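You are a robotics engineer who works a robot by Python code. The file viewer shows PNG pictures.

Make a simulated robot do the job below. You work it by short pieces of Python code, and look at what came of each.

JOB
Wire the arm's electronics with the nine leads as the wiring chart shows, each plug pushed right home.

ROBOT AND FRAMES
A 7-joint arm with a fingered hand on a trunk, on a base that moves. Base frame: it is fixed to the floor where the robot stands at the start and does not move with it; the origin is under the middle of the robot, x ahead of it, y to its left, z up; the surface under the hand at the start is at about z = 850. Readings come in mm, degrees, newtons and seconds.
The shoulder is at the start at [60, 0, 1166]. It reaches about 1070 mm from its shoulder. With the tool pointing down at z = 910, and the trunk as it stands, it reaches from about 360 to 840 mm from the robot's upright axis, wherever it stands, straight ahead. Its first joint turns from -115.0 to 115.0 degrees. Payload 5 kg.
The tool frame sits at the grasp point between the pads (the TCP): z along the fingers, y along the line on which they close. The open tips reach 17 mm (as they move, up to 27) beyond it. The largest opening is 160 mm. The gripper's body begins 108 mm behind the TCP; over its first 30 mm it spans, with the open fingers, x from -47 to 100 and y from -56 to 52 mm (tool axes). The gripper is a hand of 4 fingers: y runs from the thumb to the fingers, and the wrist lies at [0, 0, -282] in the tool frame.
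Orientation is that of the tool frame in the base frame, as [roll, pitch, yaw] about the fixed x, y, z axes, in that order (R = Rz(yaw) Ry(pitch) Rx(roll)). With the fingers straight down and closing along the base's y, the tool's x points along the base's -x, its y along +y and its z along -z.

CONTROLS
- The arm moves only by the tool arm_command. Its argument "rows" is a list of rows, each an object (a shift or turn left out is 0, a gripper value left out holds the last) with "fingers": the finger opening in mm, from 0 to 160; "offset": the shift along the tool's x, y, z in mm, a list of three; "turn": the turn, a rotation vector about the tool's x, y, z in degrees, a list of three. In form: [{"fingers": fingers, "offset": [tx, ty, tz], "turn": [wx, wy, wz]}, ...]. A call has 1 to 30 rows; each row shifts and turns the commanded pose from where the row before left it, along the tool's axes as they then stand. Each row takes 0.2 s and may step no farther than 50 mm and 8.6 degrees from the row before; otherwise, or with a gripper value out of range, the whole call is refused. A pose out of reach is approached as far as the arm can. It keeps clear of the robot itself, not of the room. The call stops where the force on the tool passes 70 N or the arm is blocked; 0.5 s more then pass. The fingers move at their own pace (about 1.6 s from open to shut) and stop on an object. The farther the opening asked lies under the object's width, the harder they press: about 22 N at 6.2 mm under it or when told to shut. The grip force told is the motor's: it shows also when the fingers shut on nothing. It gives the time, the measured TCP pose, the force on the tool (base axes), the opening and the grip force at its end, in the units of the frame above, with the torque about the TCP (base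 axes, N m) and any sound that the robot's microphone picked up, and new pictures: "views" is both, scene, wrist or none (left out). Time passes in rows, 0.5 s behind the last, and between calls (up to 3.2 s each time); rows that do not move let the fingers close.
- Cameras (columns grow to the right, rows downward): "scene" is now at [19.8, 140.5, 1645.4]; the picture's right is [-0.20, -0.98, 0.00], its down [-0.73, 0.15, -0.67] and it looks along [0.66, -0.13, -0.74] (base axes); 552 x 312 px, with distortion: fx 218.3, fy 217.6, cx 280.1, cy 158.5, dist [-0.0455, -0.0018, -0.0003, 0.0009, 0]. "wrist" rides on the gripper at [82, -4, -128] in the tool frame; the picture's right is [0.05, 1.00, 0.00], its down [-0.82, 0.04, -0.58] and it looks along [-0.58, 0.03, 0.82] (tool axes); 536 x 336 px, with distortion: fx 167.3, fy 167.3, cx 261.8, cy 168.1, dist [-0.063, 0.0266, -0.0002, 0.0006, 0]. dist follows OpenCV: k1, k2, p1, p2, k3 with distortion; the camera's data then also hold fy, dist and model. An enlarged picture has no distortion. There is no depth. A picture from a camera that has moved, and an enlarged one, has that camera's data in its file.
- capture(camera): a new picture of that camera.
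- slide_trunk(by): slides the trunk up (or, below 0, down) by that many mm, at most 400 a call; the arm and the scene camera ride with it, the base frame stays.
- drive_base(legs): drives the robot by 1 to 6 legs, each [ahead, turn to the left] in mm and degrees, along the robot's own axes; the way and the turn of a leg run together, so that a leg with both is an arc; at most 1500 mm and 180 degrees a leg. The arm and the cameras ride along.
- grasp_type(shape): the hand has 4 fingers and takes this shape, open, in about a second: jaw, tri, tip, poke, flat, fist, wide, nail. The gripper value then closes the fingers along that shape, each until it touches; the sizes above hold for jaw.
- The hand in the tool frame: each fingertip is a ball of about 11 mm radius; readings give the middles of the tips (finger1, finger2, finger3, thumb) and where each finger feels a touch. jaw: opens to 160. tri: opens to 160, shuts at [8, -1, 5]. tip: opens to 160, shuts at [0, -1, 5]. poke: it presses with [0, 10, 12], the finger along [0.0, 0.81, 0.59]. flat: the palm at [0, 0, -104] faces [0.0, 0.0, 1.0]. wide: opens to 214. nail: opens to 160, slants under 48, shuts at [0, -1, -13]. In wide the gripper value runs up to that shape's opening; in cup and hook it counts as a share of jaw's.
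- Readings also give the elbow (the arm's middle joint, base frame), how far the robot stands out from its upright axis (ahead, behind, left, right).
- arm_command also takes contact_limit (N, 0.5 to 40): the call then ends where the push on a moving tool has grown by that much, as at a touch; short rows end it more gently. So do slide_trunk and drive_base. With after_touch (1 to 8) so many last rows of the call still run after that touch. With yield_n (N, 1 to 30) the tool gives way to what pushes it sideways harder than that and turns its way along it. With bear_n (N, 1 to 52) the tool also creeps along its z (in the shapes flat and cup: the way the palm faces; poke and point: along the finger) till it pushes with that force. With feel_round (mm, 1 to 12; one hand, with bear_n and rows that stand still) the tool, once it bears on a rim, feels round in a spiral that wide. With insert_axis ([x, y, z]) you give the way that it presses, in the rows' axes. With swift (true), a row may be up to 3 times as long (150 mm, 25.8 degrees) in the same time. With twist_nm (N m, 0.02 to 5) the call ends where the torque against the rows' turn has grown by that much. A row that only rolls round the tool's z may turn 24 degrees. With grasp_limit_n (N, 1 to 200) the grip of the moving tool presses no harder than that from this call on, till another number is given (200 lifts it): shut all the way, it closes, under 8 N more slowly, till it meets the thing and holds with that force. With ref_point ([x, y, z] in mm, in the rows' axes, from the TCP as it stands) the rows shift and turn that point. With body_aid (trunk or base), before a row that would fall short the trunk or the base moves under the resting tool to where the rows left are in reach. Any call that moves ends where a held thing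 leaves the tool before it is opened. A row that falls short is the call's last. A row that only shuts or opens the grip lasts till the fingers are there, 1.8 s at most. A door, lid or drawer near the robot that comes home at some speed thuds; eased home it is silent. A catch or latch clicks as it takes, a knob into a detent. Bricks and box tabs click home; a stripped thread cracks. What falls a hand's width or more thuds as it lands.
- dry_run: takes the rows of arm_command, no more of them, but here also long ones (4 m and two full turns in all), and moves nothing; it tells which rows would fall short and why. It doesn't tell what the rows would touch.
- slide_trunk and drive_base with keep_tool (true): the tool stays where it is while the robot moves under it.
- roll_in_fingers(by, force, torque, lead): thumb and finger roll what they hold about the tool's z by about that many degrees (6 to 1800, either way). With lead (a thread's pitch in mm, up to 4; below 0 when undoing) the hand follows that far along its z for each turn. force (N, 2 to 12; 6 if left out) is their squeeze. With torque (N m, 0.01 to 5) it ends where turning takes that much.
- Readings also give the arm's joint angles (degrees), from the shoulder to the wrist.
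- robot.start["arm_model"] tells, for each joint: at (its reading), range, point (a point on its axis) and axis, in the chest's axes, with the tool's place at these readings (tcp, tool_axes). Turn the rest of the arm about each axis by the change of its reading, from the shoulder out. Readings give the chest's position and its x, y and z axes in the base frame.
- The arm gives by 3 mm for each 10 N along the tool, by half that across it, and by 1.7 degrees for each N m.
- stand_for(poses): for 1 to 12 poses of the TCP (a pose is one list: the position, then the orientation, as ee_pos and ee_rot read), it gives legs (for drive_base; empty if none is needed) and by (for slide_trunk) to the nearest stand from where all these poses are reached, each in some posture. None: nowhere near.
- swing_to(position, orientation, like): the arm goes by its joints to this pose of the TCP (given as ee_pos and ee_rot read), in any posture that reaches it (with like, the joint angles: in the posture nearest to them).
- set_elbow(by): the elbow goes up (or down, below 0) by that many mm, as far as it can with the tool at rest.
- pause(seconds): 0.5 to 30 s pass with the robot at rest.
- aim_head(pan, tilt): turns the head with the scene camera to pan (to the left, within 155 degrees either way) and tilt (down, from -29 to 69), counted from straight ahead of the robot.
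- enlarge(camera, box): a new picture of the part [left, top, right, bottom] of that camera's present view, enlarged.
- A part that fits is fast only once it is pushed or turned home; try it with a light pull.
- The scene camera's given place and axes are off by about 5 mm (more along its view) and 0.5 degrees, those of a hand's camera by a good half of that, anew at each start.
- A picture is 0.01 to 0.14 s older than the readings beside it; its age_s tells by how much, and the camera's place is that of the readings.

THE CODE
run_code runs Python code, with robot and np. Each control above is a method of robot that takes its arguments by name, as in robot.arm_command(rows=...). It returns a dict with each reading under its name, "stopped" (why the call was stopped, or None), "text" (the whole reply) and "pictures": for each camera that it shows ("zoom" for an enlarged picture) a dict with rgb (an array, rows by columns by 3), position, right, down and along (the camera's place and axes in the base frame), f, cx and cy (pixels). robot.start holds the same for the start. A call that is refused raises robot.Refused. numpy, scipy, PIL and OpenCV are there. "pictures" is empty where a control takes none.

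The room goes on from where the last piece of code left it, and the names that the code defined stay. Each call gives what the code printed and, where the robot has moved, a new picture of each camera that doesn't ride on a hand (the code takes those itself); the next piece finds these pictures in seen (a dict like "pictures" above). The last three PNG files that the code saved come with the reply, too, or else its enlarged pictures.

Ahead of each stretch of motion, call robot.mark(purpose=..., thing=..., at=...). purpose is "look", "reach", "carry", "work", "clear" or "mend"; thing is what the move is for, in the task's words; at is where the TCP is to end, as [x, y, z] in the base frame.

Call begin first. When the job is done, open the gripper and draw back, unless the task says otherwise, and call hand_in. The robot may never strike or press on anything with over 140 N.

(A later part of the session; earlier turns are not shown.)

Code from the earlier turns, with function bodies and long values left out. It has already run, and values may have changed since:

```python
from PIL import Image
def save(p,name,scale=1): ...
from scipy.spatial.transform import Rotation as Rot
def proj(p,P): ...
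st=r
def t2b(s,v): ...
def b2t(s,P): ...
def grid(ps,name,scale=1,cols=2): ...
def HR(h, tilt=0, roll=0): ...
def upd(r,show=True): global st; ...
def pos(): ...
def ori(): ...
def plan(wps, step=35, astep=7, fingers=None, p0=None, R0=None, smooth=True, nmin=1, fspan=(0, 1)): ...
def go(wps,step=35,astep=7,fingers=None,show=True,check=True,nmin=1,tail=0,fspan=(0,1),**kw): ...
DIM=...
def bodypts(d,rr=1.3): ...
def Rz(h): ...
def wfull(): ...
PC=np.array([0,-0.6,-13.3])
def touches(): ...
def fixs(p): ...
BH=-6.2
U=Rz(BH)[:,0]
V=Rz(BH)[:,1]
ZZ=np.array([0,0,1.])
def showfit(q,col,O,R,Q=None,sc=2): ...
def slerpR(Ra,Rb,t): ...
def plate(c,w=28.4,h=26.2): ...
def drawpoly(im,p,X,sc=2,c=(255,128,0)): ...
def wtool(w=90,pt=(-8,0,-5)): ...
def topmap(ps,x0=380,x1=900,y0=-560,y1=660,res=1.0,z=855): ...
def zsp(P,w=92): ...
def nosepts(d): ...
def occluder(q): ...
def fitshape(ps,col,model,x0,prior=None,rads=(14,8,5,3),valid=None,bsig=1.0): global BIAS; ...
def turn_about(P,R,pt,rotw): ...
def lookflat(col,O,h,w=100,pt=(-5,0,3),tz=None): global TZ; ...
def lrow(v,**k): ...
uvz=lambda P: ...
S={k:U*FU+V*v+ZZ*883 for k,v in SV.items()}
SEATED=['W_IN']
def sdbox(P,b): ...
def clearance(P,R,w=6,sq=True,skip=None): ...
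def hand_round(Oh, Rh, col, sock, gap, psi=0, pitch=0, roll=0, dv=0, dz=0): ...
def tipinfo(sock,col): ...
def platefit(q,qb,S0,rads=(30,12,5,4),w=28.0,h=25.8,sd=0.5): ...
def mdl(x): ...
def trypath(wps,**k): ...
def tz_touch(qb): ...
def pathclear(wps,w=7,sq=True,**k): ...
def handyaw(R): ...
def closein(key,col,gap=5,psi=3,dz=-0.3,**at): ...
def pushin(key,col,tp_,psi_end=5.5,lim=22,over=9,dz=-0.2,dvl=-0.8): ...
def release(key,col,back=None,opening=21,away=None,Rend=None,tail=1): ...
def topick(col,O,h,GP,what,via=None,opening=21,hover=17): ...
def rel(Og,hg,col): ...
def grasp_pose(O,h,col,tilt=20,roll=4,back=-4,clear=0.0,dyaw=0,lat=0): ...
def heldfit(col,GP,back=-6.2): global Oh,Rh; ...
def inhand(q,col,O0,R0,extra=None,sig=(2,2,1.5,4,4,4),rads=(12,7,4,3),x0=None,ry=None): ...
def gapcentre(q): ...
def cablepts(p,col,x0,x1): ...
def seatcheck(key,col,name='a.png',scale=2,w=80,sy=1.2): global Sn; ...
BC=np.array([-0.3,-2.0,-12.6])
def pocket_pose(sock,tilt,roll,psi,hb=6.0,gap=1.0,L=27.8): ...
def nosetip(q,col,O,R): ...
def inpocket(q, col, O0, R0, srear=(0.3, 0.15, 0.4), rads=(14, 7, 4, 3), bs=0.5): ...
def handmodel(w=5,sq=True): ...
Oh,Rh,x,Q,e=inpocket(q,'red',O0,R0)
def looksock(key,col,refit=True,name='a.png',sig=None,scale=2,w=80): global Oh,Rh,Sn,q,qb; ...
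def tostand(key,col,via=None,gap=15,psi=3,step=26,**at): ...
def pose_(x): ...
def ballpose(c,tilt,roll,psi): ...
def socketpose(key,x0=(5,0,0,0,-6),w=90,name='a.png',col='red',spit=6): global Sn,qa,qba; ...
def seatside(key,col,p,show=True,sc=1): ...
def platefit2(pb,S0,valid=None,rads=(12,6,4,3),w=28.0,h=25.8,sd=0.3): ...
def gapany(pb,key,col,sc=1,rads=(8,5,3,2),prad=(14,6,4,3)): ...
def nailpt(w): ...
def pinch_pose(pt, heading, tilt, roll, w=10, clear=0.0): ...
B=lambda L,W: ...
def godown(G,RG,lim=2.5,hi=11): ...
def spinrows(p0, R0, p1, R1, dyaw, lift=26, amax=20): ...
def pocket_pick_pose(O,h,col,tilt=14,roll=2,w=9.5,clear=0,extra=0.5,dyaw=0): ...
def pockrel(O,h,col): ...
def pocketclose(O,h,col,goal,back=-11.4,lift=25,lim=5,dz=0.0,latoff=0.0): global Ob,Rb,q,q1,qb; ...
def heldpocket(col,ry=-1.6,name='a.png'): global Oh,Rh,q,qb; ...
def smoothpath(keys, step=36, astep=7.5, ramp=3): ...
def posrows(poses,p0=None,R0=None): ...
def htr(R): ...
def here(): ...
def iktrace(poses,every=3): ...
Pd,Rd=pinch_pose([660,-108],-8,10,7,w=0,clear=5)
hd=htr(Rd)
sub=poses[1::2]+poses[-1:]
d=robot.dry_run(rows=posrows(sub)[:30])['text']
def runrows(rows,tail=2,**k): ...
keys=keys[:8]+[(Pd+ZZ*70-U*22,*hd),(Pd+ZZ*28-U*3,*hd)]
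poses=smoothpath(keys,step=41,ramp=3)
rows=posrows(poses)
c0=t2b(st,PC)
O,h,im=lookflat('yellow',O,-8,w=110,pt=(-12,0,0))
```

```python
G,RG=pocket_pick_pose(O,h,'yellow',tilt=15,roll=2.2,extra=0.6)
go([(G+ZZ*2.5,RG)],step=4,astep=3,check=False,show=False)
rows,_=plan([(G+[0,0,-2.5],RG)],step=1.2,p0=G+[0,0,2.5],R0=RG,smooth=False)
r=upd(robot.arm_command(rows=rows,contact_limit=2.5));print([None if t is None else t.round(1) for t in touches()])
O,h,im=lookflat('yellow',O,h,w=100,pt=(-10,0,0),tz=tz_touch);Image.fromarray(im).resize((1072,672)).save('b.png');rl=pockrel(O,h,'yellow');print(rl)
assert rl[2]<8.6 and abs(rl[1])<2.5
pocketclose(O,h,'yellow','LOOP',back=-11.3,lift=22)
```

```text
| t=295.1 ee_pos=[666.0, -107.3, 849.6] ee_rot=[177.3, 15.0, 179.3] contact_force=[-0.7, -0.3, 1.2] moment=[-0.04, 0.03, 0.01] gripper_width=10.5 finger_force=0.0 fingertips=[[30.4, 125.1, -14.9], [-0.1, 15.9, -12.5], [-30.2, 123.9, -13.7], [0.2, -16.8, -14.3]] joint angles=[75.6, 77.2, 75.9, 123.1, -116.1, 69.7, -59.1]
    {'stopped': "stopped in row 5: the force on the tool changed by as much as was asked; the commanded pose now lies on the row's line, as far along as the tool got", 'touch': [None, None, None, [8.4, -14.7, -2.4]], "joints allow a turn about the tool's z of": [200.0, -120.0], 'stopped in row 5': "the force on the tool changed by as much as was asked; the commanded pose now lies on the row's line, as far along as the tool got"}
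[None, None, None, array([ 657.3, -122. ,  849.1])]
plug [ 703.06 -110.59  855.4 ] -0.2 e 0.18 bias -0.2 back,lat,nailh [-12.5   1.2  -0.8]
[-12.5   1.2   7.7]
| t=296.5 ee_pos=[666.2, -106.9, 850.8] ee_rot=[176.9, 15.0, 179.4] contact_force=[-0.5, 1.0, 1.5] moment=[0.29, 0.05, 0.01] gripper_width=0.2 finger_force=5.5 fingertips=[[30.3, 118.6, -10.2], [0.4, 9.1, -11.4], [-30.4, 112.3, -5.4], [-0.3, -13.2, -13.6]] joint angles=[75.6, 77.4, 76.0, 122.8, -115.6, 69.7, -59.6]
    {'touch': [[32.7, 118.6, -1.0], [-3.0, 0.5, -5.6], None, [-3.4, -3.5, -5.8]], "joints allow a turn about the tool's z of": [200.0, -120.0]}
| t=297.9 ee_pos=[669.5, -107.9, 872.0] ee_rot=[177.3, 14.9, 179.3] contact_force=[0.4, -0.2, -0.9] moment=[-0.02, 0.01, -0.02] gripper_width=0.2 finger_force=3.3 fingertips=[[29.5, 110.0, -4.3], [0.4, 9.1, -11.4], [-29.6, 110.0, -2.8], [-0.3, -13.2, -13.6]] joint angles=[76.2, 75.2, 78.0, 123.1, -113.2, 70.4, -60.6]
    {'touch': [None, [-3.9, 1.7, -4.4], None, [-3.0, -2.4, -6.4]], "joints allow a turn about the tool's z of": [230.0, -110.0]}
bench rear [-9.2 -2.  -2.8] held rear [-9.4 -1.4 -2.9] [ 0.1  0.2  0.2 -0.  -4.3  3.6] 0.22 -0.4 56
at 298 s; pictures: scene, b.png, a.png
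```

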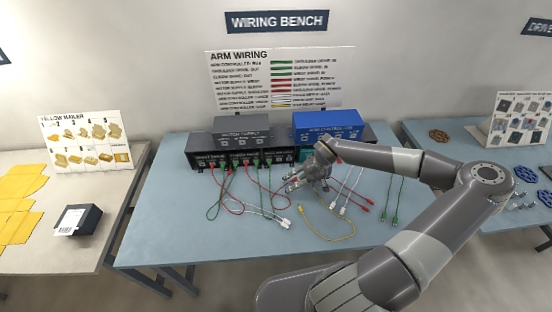

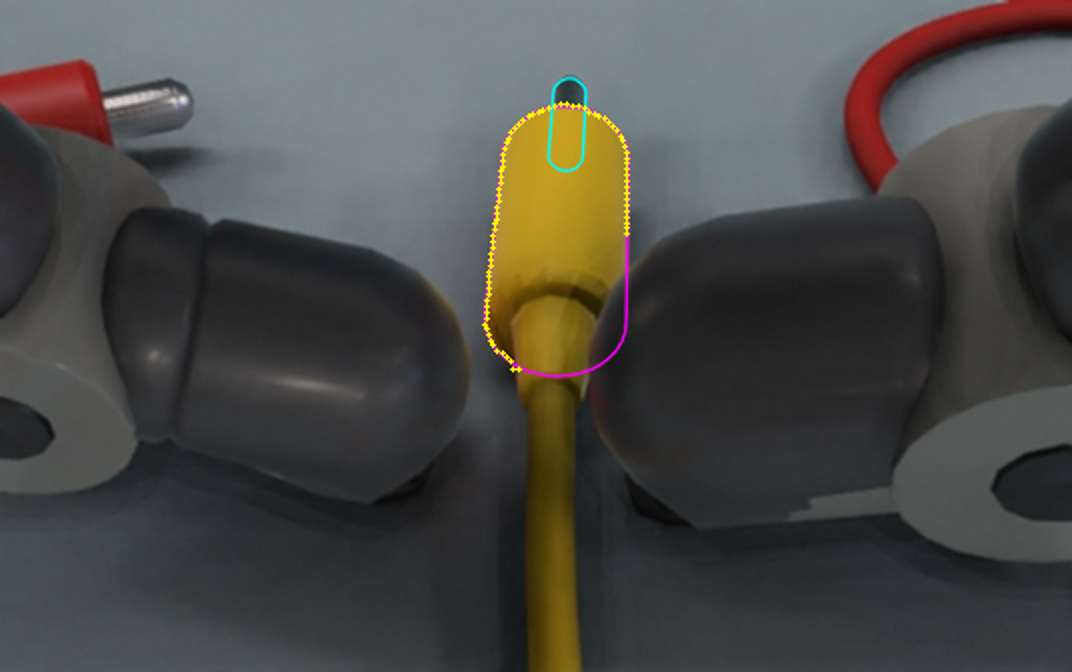

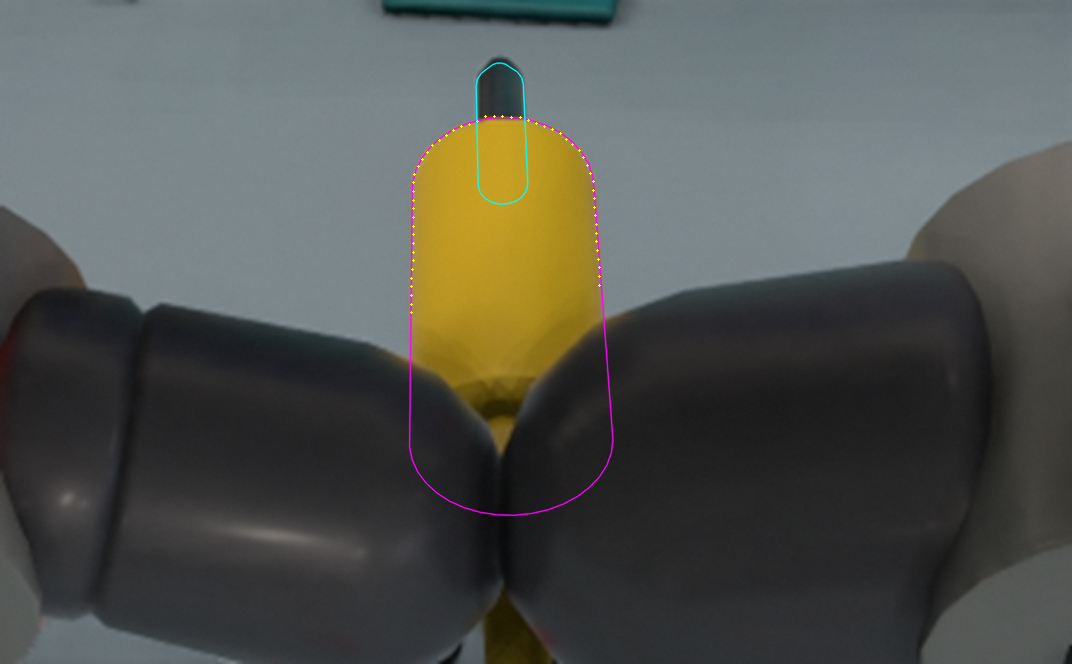

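```python
Wk={}
ims=[]
for key in ('S_IN','V_DATA','LOOP','F_DATA'):
    qa,qba=wtool(w=80,pt=tuple(b2t(st,S[key])));c,n=platefit2(qba,S[key],rads=(30,8,4,3));print(key,uvz(S[key]),uvz(c),n);Wk[key]=c
    im=qba['rgb'].copy();drawpoly(im,qba,plate(c,28,25.8),sc=1);ims.append(im)
grid(ims,'a.png',1,2)
Sc={};p1=zsp(S['FORCE']-V*40,w=92);p2=zsp(S['LOOP']-V*40,w=92);p3=zsp(S['M_E'],w=92);p4=zsp(S['S_PWR'],w=92)
im1=p1['rgb'].copy();im3=p3['rgb'].copy()
for key,p,im in [(k,p1,im1) for k in('BUS','FORCE','VISION','STOP')]+[(k,p3,im3) for k in('M_W','M_E','M_S')]+[(k,p2,None) for k in('LOOP','F_DATA')]+[(k,p4,None) for k in('S_PWR','S_IN')]:
    c,n=platefit2(p,S[key],rads=(12,5,3,2));Sc[key]=c;print('scene',key,uvz(c),n)
    if im is not None: drawpoly(im,p,plate(c,28,25.8),sc=1)
grid([im1,im3],'b.png',1,2)
```

```text
S_IN [808.3  44.5 883.7] [808.3  43.1 882.8] 61
V_DATA [808.3 -52.  883.7] [808.2 -55.  882.7] 61
LOOP [ 808.3 -166.   883.7] [ 808.3 -166.8 1244. ] 0
F_DATA [ 808.3 -280.   883.7] [ 808.2 -286.4  882.4] 61
scene BUS [ 808.3  -14.4 1008.1] 61
scene FORCE [ 808.3  -88.6 1007.8] 43
scene VISION [ 808.3 -163.  1007.5] 57
scene STOP [ 808.3 -232.4 1007.1] 61
scene M_W [ 808.3  327.3 1009.6] 61
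scene M_E [ 808.3  253.1 1009.2] 61
scene M_S [ 808.3  179.  1008.9] 61
scene LOOP [ 808.3 -153.5  890.1] 13
scene F_DATA [ 808.3 -275.8  880.6] 0
scene S_PWR [808.3  96.  884.1] 61
scene S_IN [808.3  48.5 883.8] 61
at 298 s; pictures: a.png, b.png
```

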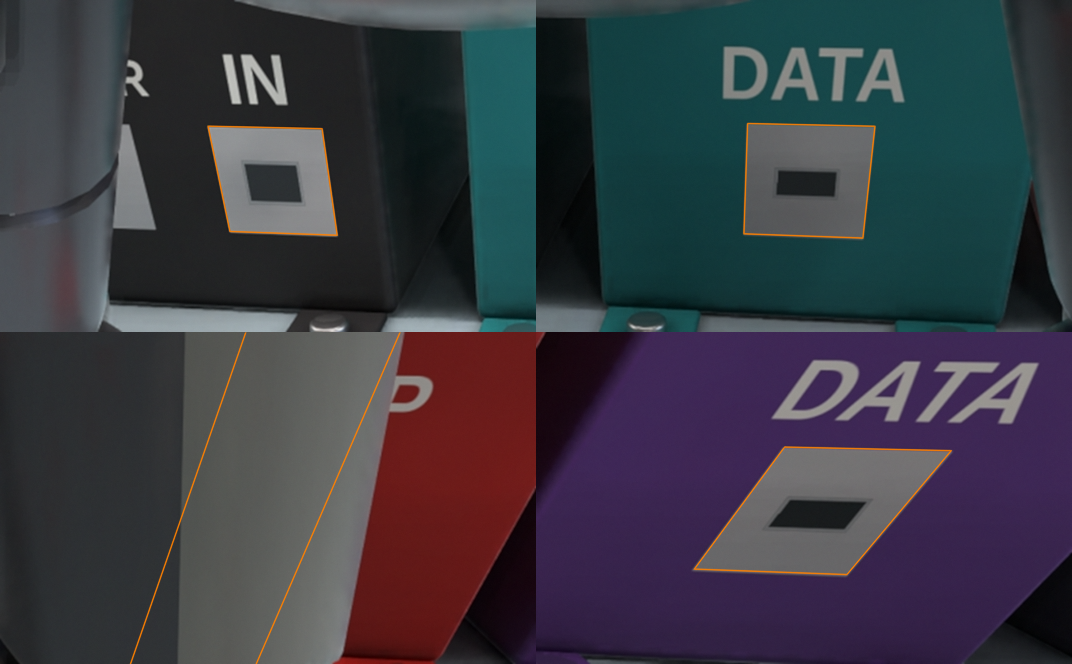

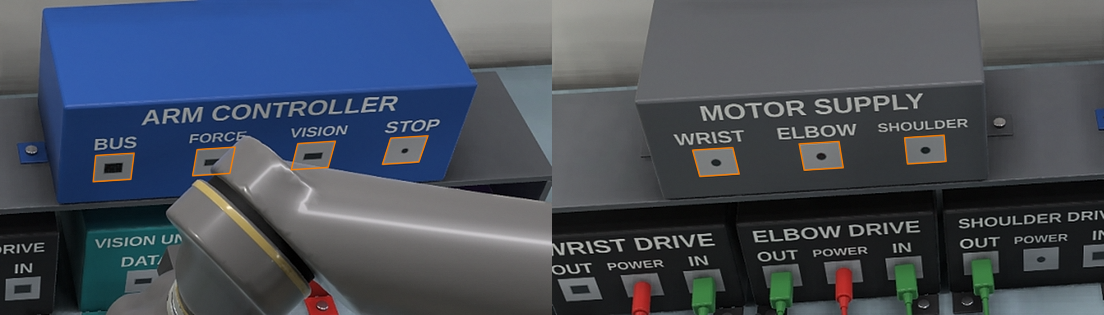

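```python
def setS(key,v,z,u=808.5): S[key]=U*u+V*v+ZZ*z
setS('S_IN',43.5,883.2);setS('V_DATA',-55,883);setS('LOOP',-170.5,883);setS('F_DATA',-286,883);setS('S_PWR',91.3,883.5)
for k,v in(('BUS',-19.7),('FORCE',-94),('VISION',-168.5),('STOP',-238.5),('M_W',322.7),('M_E',248.5),('M_S',174.4)): setS(k,v,1007.3)
P,R=hand_round(Oh,Rh,'yellow',S['LOOP'],-12.5,psi=2,roll=3);P,R=turn_about(P,R,P+R@(Oh-Rh[:,0]*27.4),[0,0,3.5-handyaw(R)]);print(htr(R),clearance(P+U*2,R,w=0,sq='now'))
robot.mark(purpose='carry',thing='yellow plug to STOP RELAY LOOP',at=[float(v) for v in P-U*25])
tp_=tostand('LOOP','yellow',via=lambda P,R:[(pos()*0.7+P*0.3+ZZ*22-U*15,slerpR(ori(),R,0.4))],gap=12,psi=3,roll=3)
```

```text
(np.float64(-2.6999999999999997), np.float64(10.768123739389608), np.float64(2.9940023066236665)) {'F-:box': 3.3, 'F-n:box': 4.1}
path {}
| t=300.6 ee_pos=[722.3, -250.4, 879.8] ee_rot=[177.4, 10.6, 172.6] contact_force=[0.7, 0.0, -0.5] moment=[0.04, 0.01, 0.02] gripper_width=0.2 finger_force=3.1 fingertips=[[29.9, 109.5, -3.8], [0.4, 7.4, -12.3], [-29.5, 109.6, -3.8], [-0.3, -13.2, -13.6]] joint angles=[76.0, 75.6, 75.9, 100.3, -101.6, 74.6, -81.9]
    {'mean force': [0.28, 0.26, -0.58], 'touch': [None, [-2.6, 0.2, -5.4], None, [-3.6, -2.9, -5.1]], "joints allow a turn about the tool's z of": [270.0, -90.0]}
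in-hand change [  0.    0.    0.1  -0.  -26.   -6.3] e 0.54 bias -0.2 63
socket [ 806.1 -170.4  884.6] 61 0.1
tip u,v,z [-14.6  -5.1  17.1] yaw,pitch,roll [ -3.6 -25.9   0.1] F [ 0.7  0.1 -0.5]
at 301 s; pictures: scene, a.png
```

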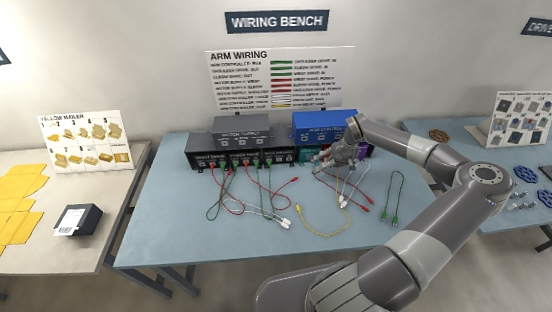

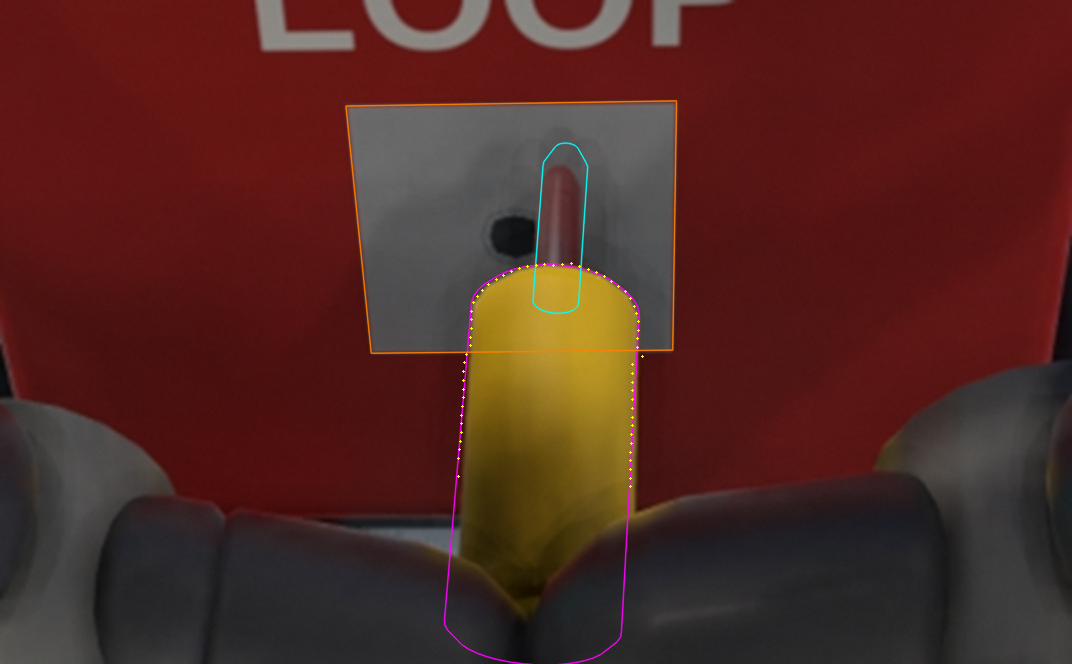

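```python
def score(p,col):
    I=p['rgb'].astype(float);R,G,B=I[...,0],I[...,1],I[...,2];S=I.sum(2)+40
    if col=='green': s=(G-np.maximum((R+B)/2,B))/S/0.14
    elif col=='red': s=(R-(G+B)/2)/S/0.30
    elif col=='yellow': s=(np.minimum(R,G*1.1)-B)/S/0.25
    else: s=((R-B)/S+0.05)/0.06*0.5+(S-400)/300*0.5
    return np.clip(s,0,1.2)
def inpocket(q,col,O0,R0,srear=(0.3,0.15,0.4),rads=(14,7,4,3),bs=0.5,tip=None):
    B=bodypts(DIM[col]);L=DIM[col]['L'];r0=O0-R0[:,0]*L;rnd=DIM[col]['round']
    def pose(x):
        R=R0@Rot.from_euler('xyz',x[3:],degrees=True).as_matrix();return r0+R0@x[:3]+R[:,0]*L,R
    sig=np.array(list(srear)+[.01 if rnd else 5,10,8])
    def prior(x):
        r=x/sig*0.7
        if tip is not None:
            O,R=pose(x);uv=proj(q,O+nosepts(DIM[col])@R.T);top=uv[:,1].min();cx=proj(q,O+R[:,0]*DIM[col]['n'])[0]
            r=np.r_[r,2*(cx-tip[0]),2*(top-tip[1])]
        return r
    x,Qs,e=fitshape([q],col,lambda x:B@pose(x)[1].T+pose(x)[0],np.zeros(6),prior=prior,rads=rads,valid=occluder(q),bsig=bs)
    return (*pose(x),x,Qs[0],e)
q,qb=wtool(w=80,pt=(-28,-2,-12))
DIM['yellow']['n']=14.0
O1,R1,x,Q,e=inpocket(q,'yellow',Oh,Rh,srear=(1,.5,1),bs=0.3);print(x.round(1),e,BIAS,len(Q),(O1-R1[:,0]*27.4).round(1))
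Image.fromarray(showfit(q,'yellow',O1,R1,Q,sc=2)).save('a.png');save(q,'b.png',2)
save(zsp(S['LOOP']-U*30,w=50),'c.png',2)
```

```text
[-0.3 -1.   1.8 -0.   4.4  2.2] 0.42431249551235334 0.3620250287430195 67 [-8.6 -2.3 -4.8]
at 301 s; pictures: a.png, b.png, c.png
```

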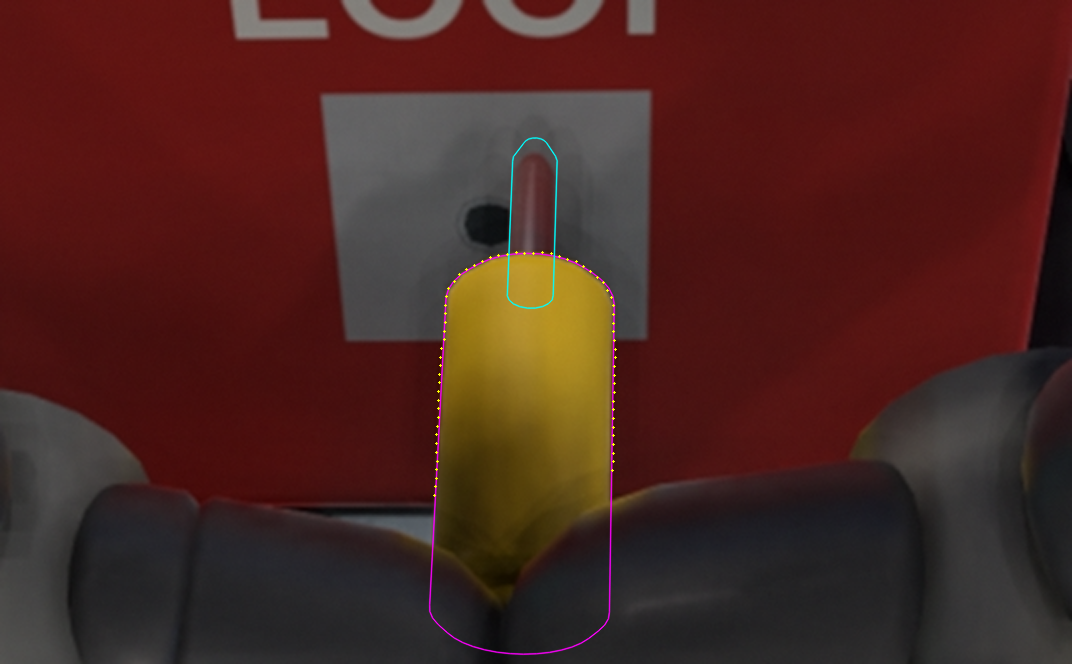

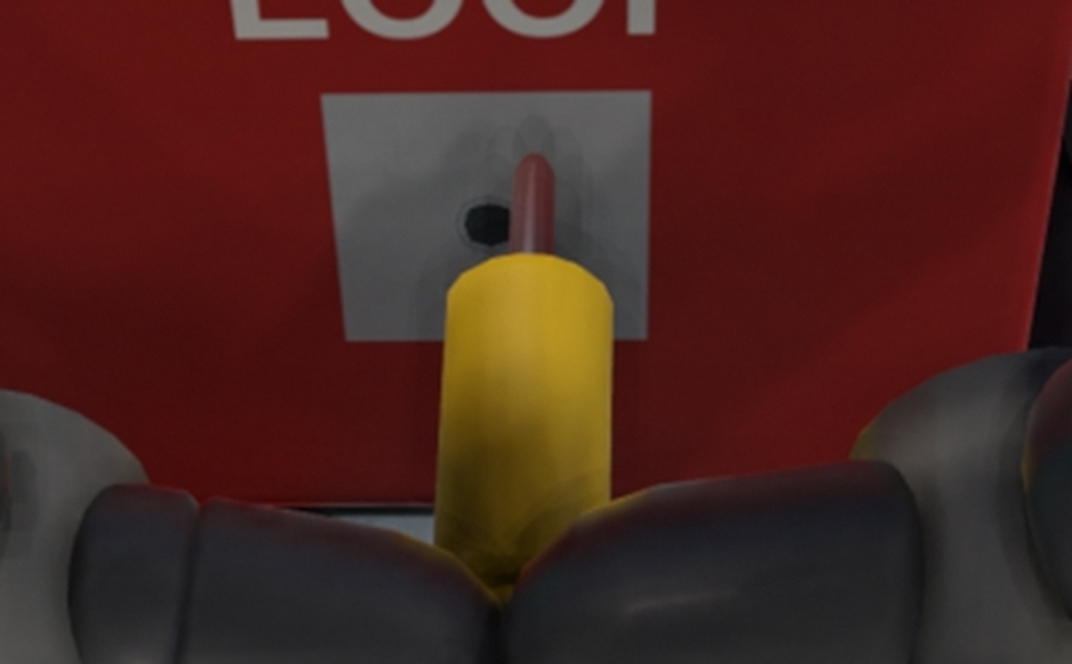

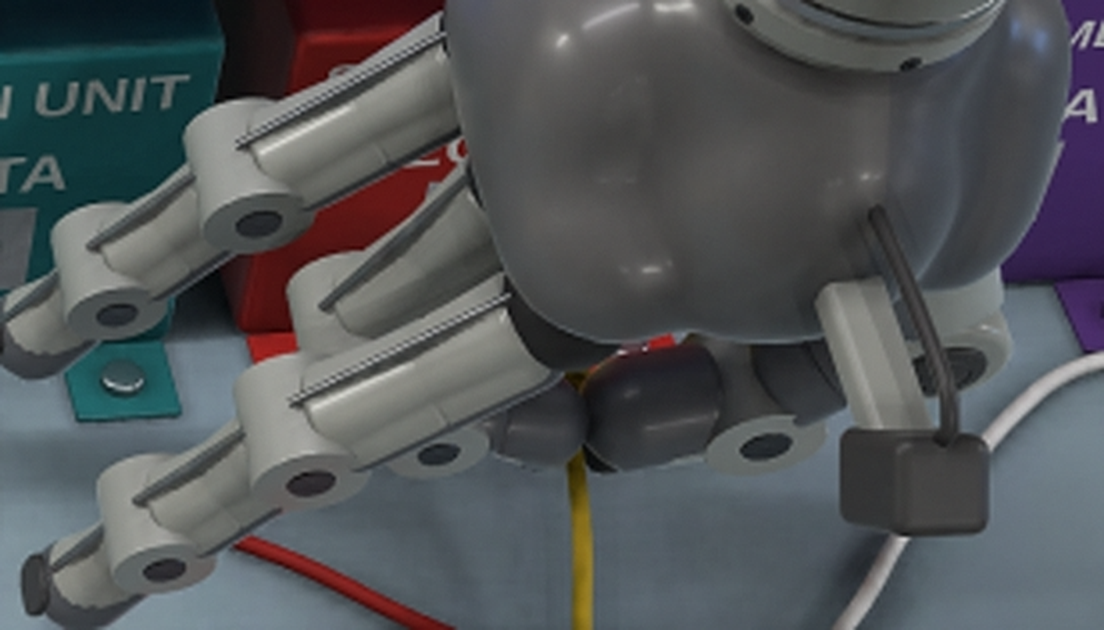

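```python
DIM['yellow'].update(n=13.0,nw=3.3,nh=3.3)
Oh,Rh,x,Q,e=inpocket(q,'yellow',O1,R1,srear=(1,.5,1),bs=0.3,tip=(266.8,76.2));print(x.round(1),e,BIAS,len(Q),(Oh-Rh[:,0]*27.4).round(1))
Sn,n,e=platefit(q,qb,S['LOOP']);print(uvz(Sn),n);tipinfo(Sn,'yellow')
tipt=Oh+Rh[:,0]*(13-0.8);rayt=tipt-q['position'];rayt/=np.linalg.norm(rayt)
Rn=HR(BH+3.5,9,6);Pn=Sn-Rn@(tipt+rayt*4.0);print(uvz(Pn),uvz(pos()),clearance(Pn+Rn@rayt*4,Rn,w=0,sq='now'),uvz(Rn@rayt*10),uvz(Rn@Rh[:,0]*10))
```

```text
[-0.4 -0.1  1.3 -0.   1.9  0.2] 0.3157423156771295 0.23015332885171838 67 [-8.  -2.3 -6. ]
[ 806.1 -170.4  884.5] 61
tip u,v,z [-15.1  -4.5  15.5] yaw,pitch,roll [ -1.1 -19.6  -0.9] F [ 0.7  0.1 -0.5]
[ 758.  -169.8  867.6] [ 746.2 -171.4  879.2] {} [ 8.3  1.2 -5.5] [9.5 0.4 3.1]
at 301 s; pictures: none, as the robot has not moved
```

```python
robot.mark(purpose='work',thing='yellow plug home into STOP RELAY LOOP',at=[float(v) for v in Sn-U*38-ZZ*4])
r=go([(Pn-U*5+ZZ*1.5,Rn),(Pn,Rn)],step=4,astep=2,tail=2,check=False)
q,qb=wtool(w=70,pt=tuple(Oh+Rh[:,0]*2))
Oh,Rh,x,Q,e=inpocket(q,'yellow',Oh,Rh,srear=(.1,.2,.2),bs=0.3);print(x.round(1),e,BIAS,len(Q))
Sn,n,e=platefit(q,qb,Sn);print(uvz(Sn),n);tipinfo(Sn,'yellow')
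im=showfit(q,'yellow',Oh,Rh,Q,sc=2);drawpoly(im,qb,plate(Sn,28,25.8),sc=2);drawpoly(im,qb,plate(Sn,4.2,4.2),sc=2);Image.fromarray(im).save('a.png');save(q,'b.png',2)
```

```text
| t=302.7 ee_pos=[735.5, -249.7, 867.7] ee_rot=[173.9, 9.2, 176.5] contact_force=[-3.2, 0.1, -0.5] moment=[0.0, 0.02, -0.03] gripper_width=0.2 finger_force=4.4 fingertips=[[30.1, 108.3, -1.5], [0.2, 7.9, -10.2], [-29.8, 106.7, -2.5], [0.0, -11.7, -13.7]] joint angles=[74.1, 78.9, 76.1, 94.4, -98.5, 76.6, -91.8]
    {'mean force': [-1.85, 0.35, -1.14], 'touch': [None, [-3.5, 0.8, -4.7], None, [-4.7, -2.9, -4.7]], "joints allow a turn about the tool's z of": [280.0, -80.0]}
[-0.1  0.1  0.  -0.   2.4 -0.1] 0.3667920597440033 0.6329687766719903 67
[ 805.1 -170.4  884.9] 61
tip u,v,z [-1.5  0.4  2.2] yaw,pitch,roll [  2.5 -15.6   2.4] F [-3.2 -0.2 -0.5]
at 303 s; pictures: scene, a.png, b.png
```

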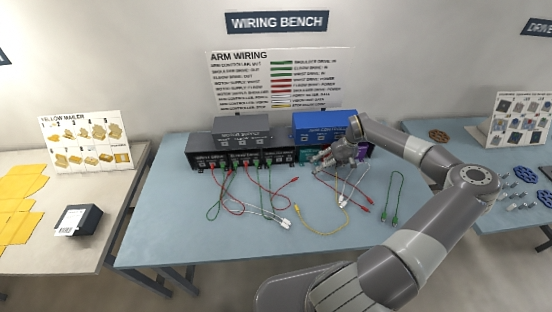

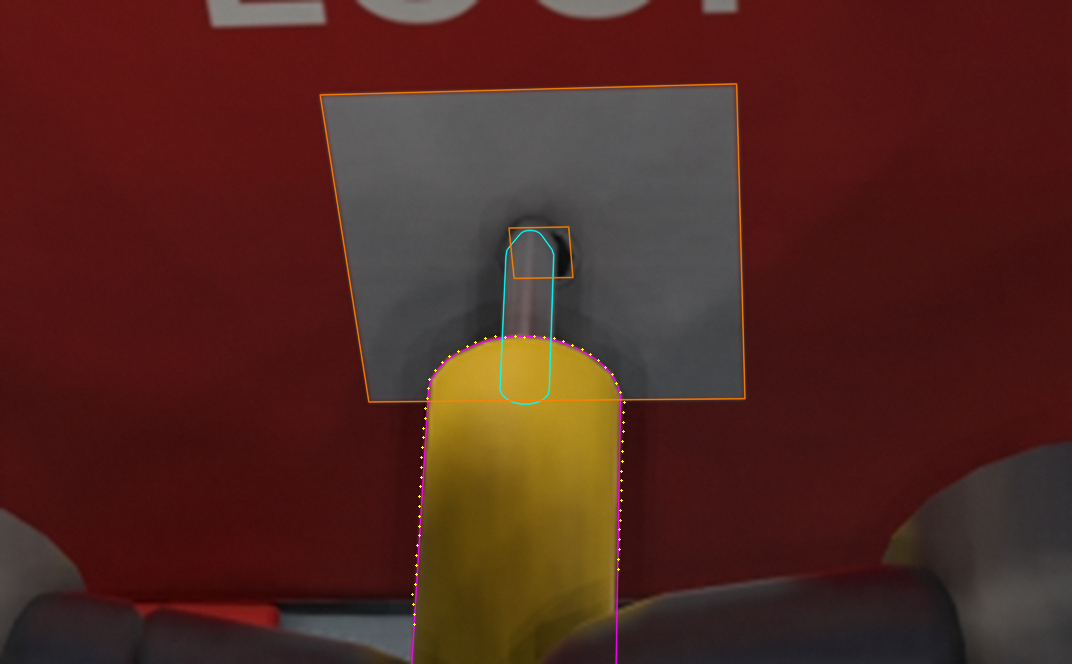

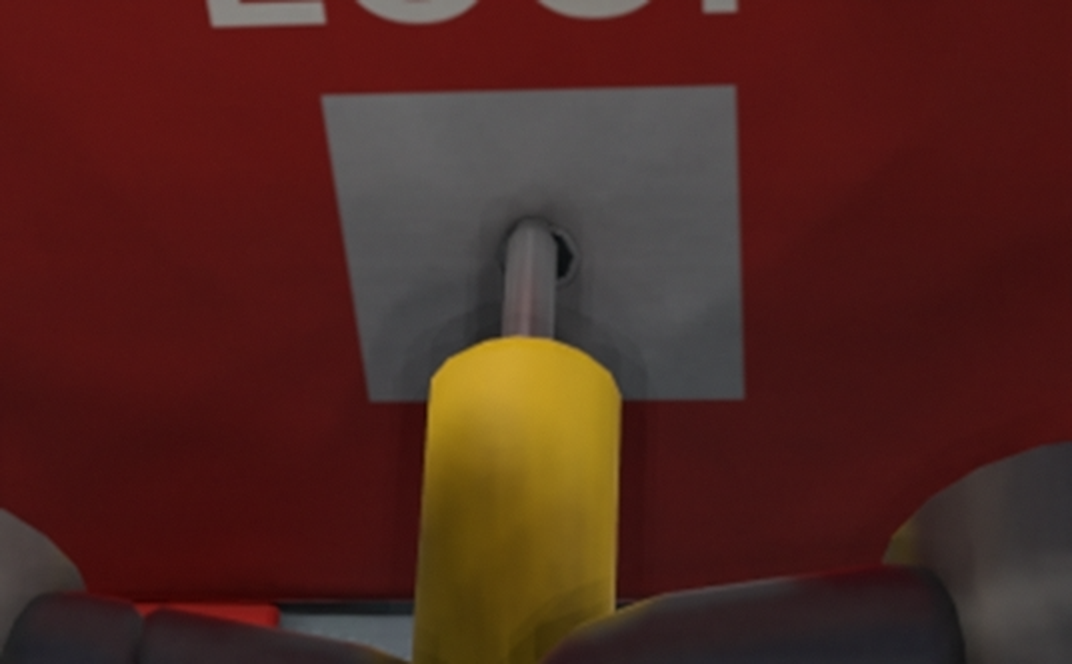

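```python
r=upd(robot.arm_command(rows=[lrow(-V*0.5-ZZ*0.7),lrow(-V*0.4-ZZ*0.8+U*0.3),lrow(U*1.0),dict(),dict()]))
def lookin(key,col,name='a.png'):
    global Oh,Rh,Sn,q,qb
    q,qb=wtool(w=80,pt=tuple(Oh-Rh[:,0]*6))
    Oh,Rh,x,Q,e=inpocket(q,col,Oh,Rh,srear=(.3,.2,.4),bs=0.3);print(x.round(1),round(e,2),round(BIAS,1),len(Q),'rear tool',(Oh-Rh[:,0]*DIM[col]['L']).round(1))
    Sn,n,e=platefit(q,qb,Sn);print(uvz(Sn),n,'rear',uvz(t2b(st,Oh-Rh[:,0]*DIM[col]['L'])));t=tipinfo(Sn,col)
    im=showfit(q,col,Oh,Rh,Q,sc=2);drawpoly(im,qb,plate(Sn,28,25.8),sc=2);Image.fromarray(im).save(name);save(q,'b.png',2);return t
t=lookin('LOOP','yellow')
```

```text
| t=304.2 ee_pos=[736.9, -252.3, 867.6] ee_rot=[173.9, 9.2, 176.5] contact_force=[-2.6, -0.9, -1.2] moment=[-0.03, 0.01, 0.05] gripper_width=0.2 finger_force=4.0 fingertips=[[30.1, 108.3, -1.5], [0.2, 7.9, -10.2], [-29.8, 108.2, -1.8], [0.0, -11.7, -13.7]] joint angles=[73.9, 79.0, 75.9, 93.9, -98.4, 76.5, -92.1]
    {'mean force': [-1.68, 0.33, -0.54], 'touch': [None, [-4.3, 1.1, -4.1], None, [-3.8, -3.5, -4.5]], "joints allow a turn about the tool's z of": [280.0, -80.0]}
[-0.5  0.1  0.  -0.  -0.4  0.9] 0.29 0.6 66 rear tool [-7.3 -2.1 -5.9]
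[ 805.3 -171.1  884.3] 61 rear [ 766.2 -173.5  874.2]
tip u,v,z [-0.4 -0.1  1. ] yaw,pitch,roll [  3.3 -16.    2.3] F [-2.5 -1.2 -1.2]
at 304 s; pictures: scene, a.png, b.png
```

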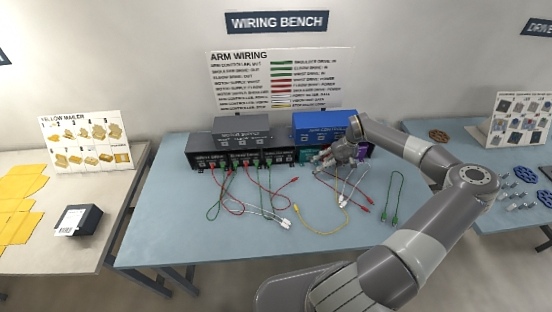

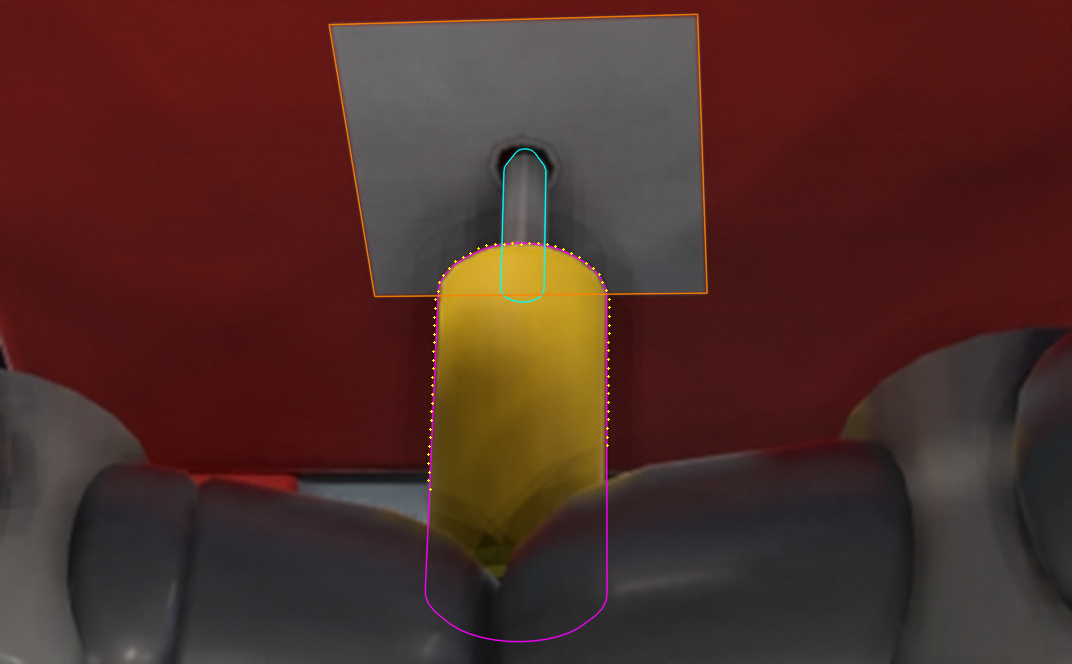

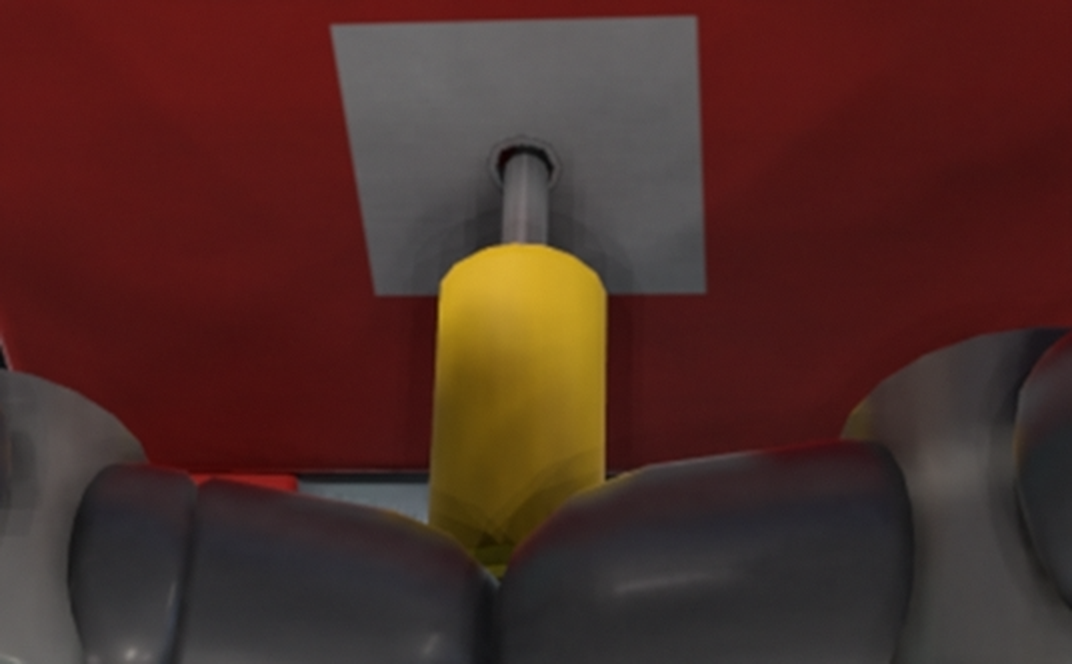

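```python
rows=[lrow(ZZ*1.5+V*0.33+U*u) for u in (0.8,0.6,0.4,0.4,0.5,0.7,0.8)]+[dict(),dict()]
r=upd(robot.arm_command(rows=rows,contact_limit=8))
Rq=Rh@Rot.from_euler('y',14,degrees=True).as_matrix();Oh=Oh-Rh[:,0]*27.4+Rq[:,0]*27.4;Rh=Rq
t=lookin('LOOP','yellow')
```

```text
| t=306.2 ee_pos=[739.8, -248.8, 877.1] ee_rot=[173.9, 9.1, 176.6] contact_force=[-3.7, -0.4, -1.2] moment=[0.03, 0.0, -0.02] gripper_width=0.2 finger_force=5.2 fingertips=[[30.1, 100.7, 2.1], [0.2, 9.1, -11.3], [-30.1, 99.7, 1.9], [-0.4, -12.8, -14.3]] joint angles=[73.4, 78.1, 76.3, 93.4, -97.6, 77.1, -92.5]
    {'mean force': [-4.88, 0.7, -0.99], 'touch': [None, [-2.8, 1.1, -4.0], None, [-4.6, -4.3, -3.3]], "joints allow a turn about the tool's z of": [270.0, -80.0]}
[-0.4 -0.4 -0.5  0.   0.2 -2.9] 0.29 0.3 56 rear tool [-6.9 -2.5 -5.5]
[ 806.2 -170.4  885. ] 61 rear [ 769.8 -171.   883.8]
tip u,v,z [ 3.9  0.1 -0. ] yaw,pitch,roll [ 1.  -1.8  2.4] F [-3.6 -0.8 -1.2]
at 306 s; pictures: scene, a.png, b.png
```

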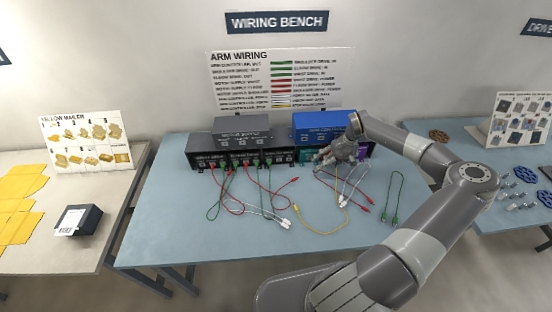

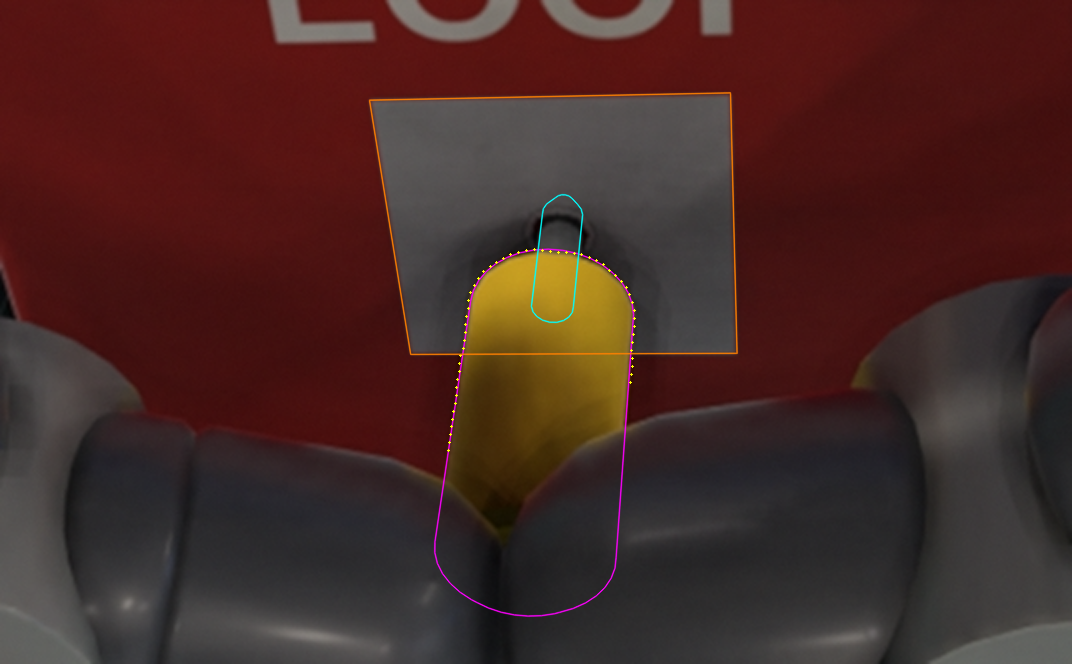

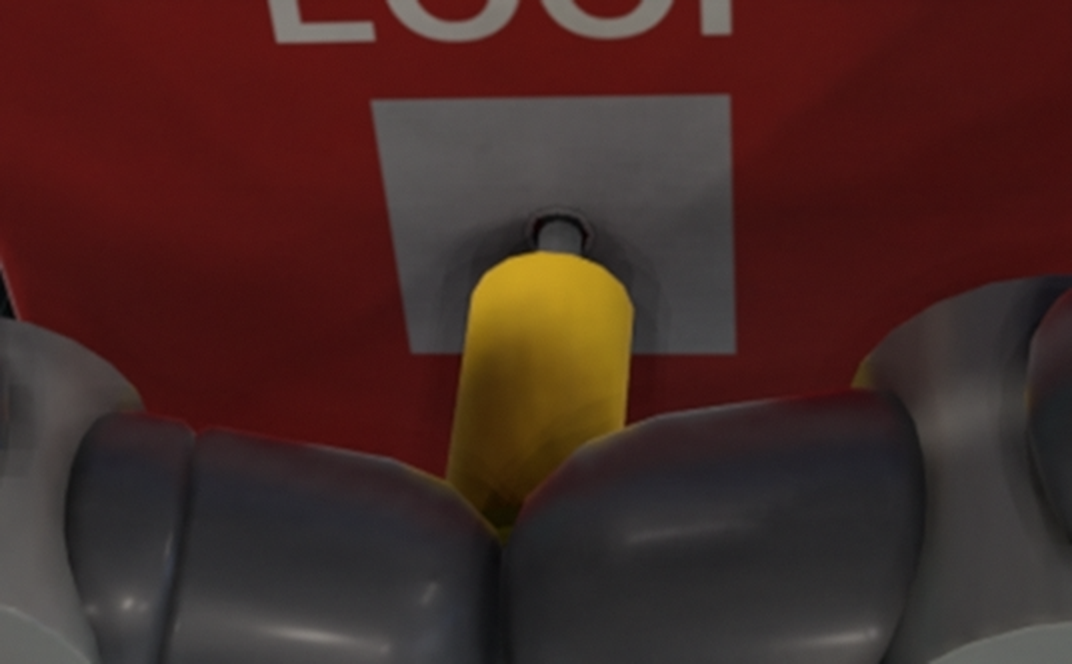

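```python
P1=pos()+ZZ*0.8+V*0.4+U*2
r=go([(P1,None),(P1+U*22+V*0.4,None)],step=1.6,contact_limit=22,check=False)
x=seatcheck('LOOP','yellow',w=90);print([None if t is None else uvz(t) for t in touches()],uvz(t2b(st,BC)))
```

```text
| t=309.5 ee_pos=[749.8, -249.7, 878.3] ee_rot=[173.8, 8.5, 176.0] contact_force=[-8.4, -0.6, 2.4] moment=[-0.04, 0.02, -0.1] gripper_width=0.2 finger_force=4.9 fingertips=[[30.1, 100.7, 2.1], [0.2, 9.1, -11.3], [-30.1, 99.7, 1.9], [-0.4, -12.8, -14.3]] joint angles=[71.8, 77.9, 76.2, 91.1, -96.9, 78.3, -93.3]
    {'stopped': "stopped in row 14: the force on the tool changed by as much as was asked; the commanded pose now lies on the row's line, as far along as the tool got", 'touch': [None, [-1.3, 1.5, -5.0], None, [-5.7, -5.1, -1.7]], "joints allow a turn about the tool's z of": [270.0, -70.0], 'heard': 'snap', 'stopped in row 14': "the force on the tool changed by as much as was asked; the commanded pose now lies on the row's line, as far along as the tool got"}
socket [ 806.1 -171.8  883.8] 58 0.1
seat: gap 1.0 yaw 0.9 pitch -0.1 dv 0.0 roll -0.1 e 0.38 53
[None, array([ 773.1, -168.4,  883.1]), None, array([ 778.3, -174.4,  879.8])] [ 771.3 -172.8  890.1]
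at 310 s; pictures: scene, a.png
```

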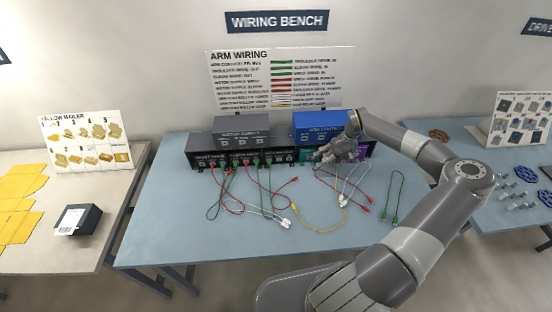

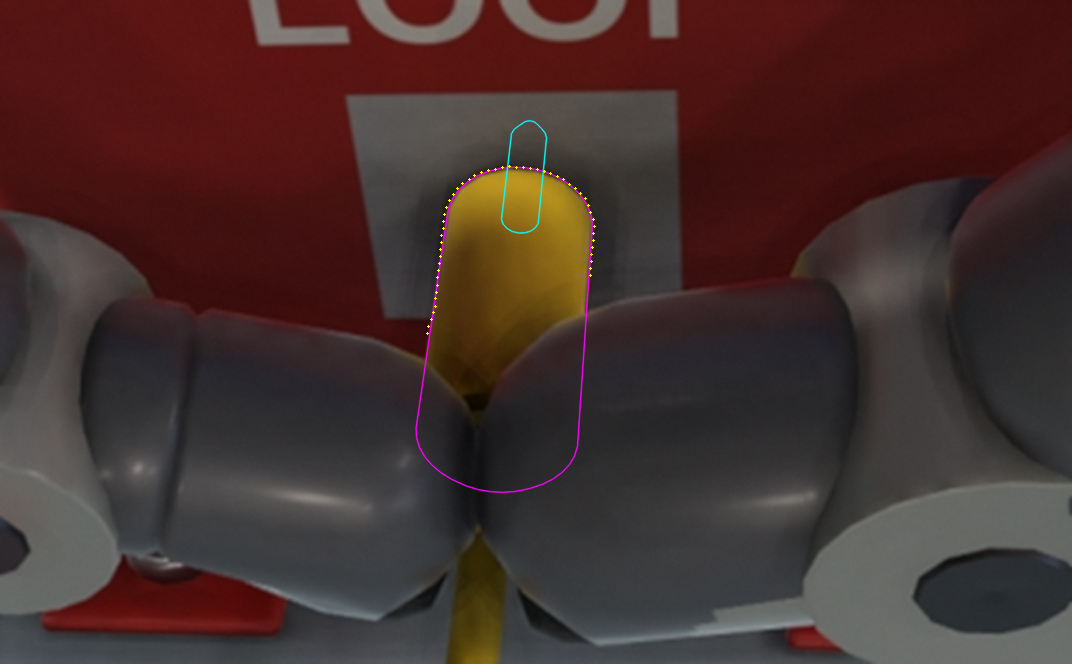

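```python
SEATED.append('LOOP');setS('LOOP',-171,884,806.3);setS('F_DATA',-285,884,806);setS('V_DATA',-55,883.5,807.3)
pw=zsp([520,-190,855],w=46);save(pw,'a.png',2)
ps=[fixs(robot.capture(camera='scene')['pictures']['scene'])]+[zsp(P,w=110) for P in([520,-220,855],[520,0,855],[500,-400,855])]
im,tp=topmap(ps,x0=330,x1=830,y0=-560,y1=130,res=0.65);Image.fromarray(im).save('b.png')
print(pw['rgb'][::12,::14].shape)
```

```text
(27, 40, 3)
at 310 s; pictures: a.png, b.png
```

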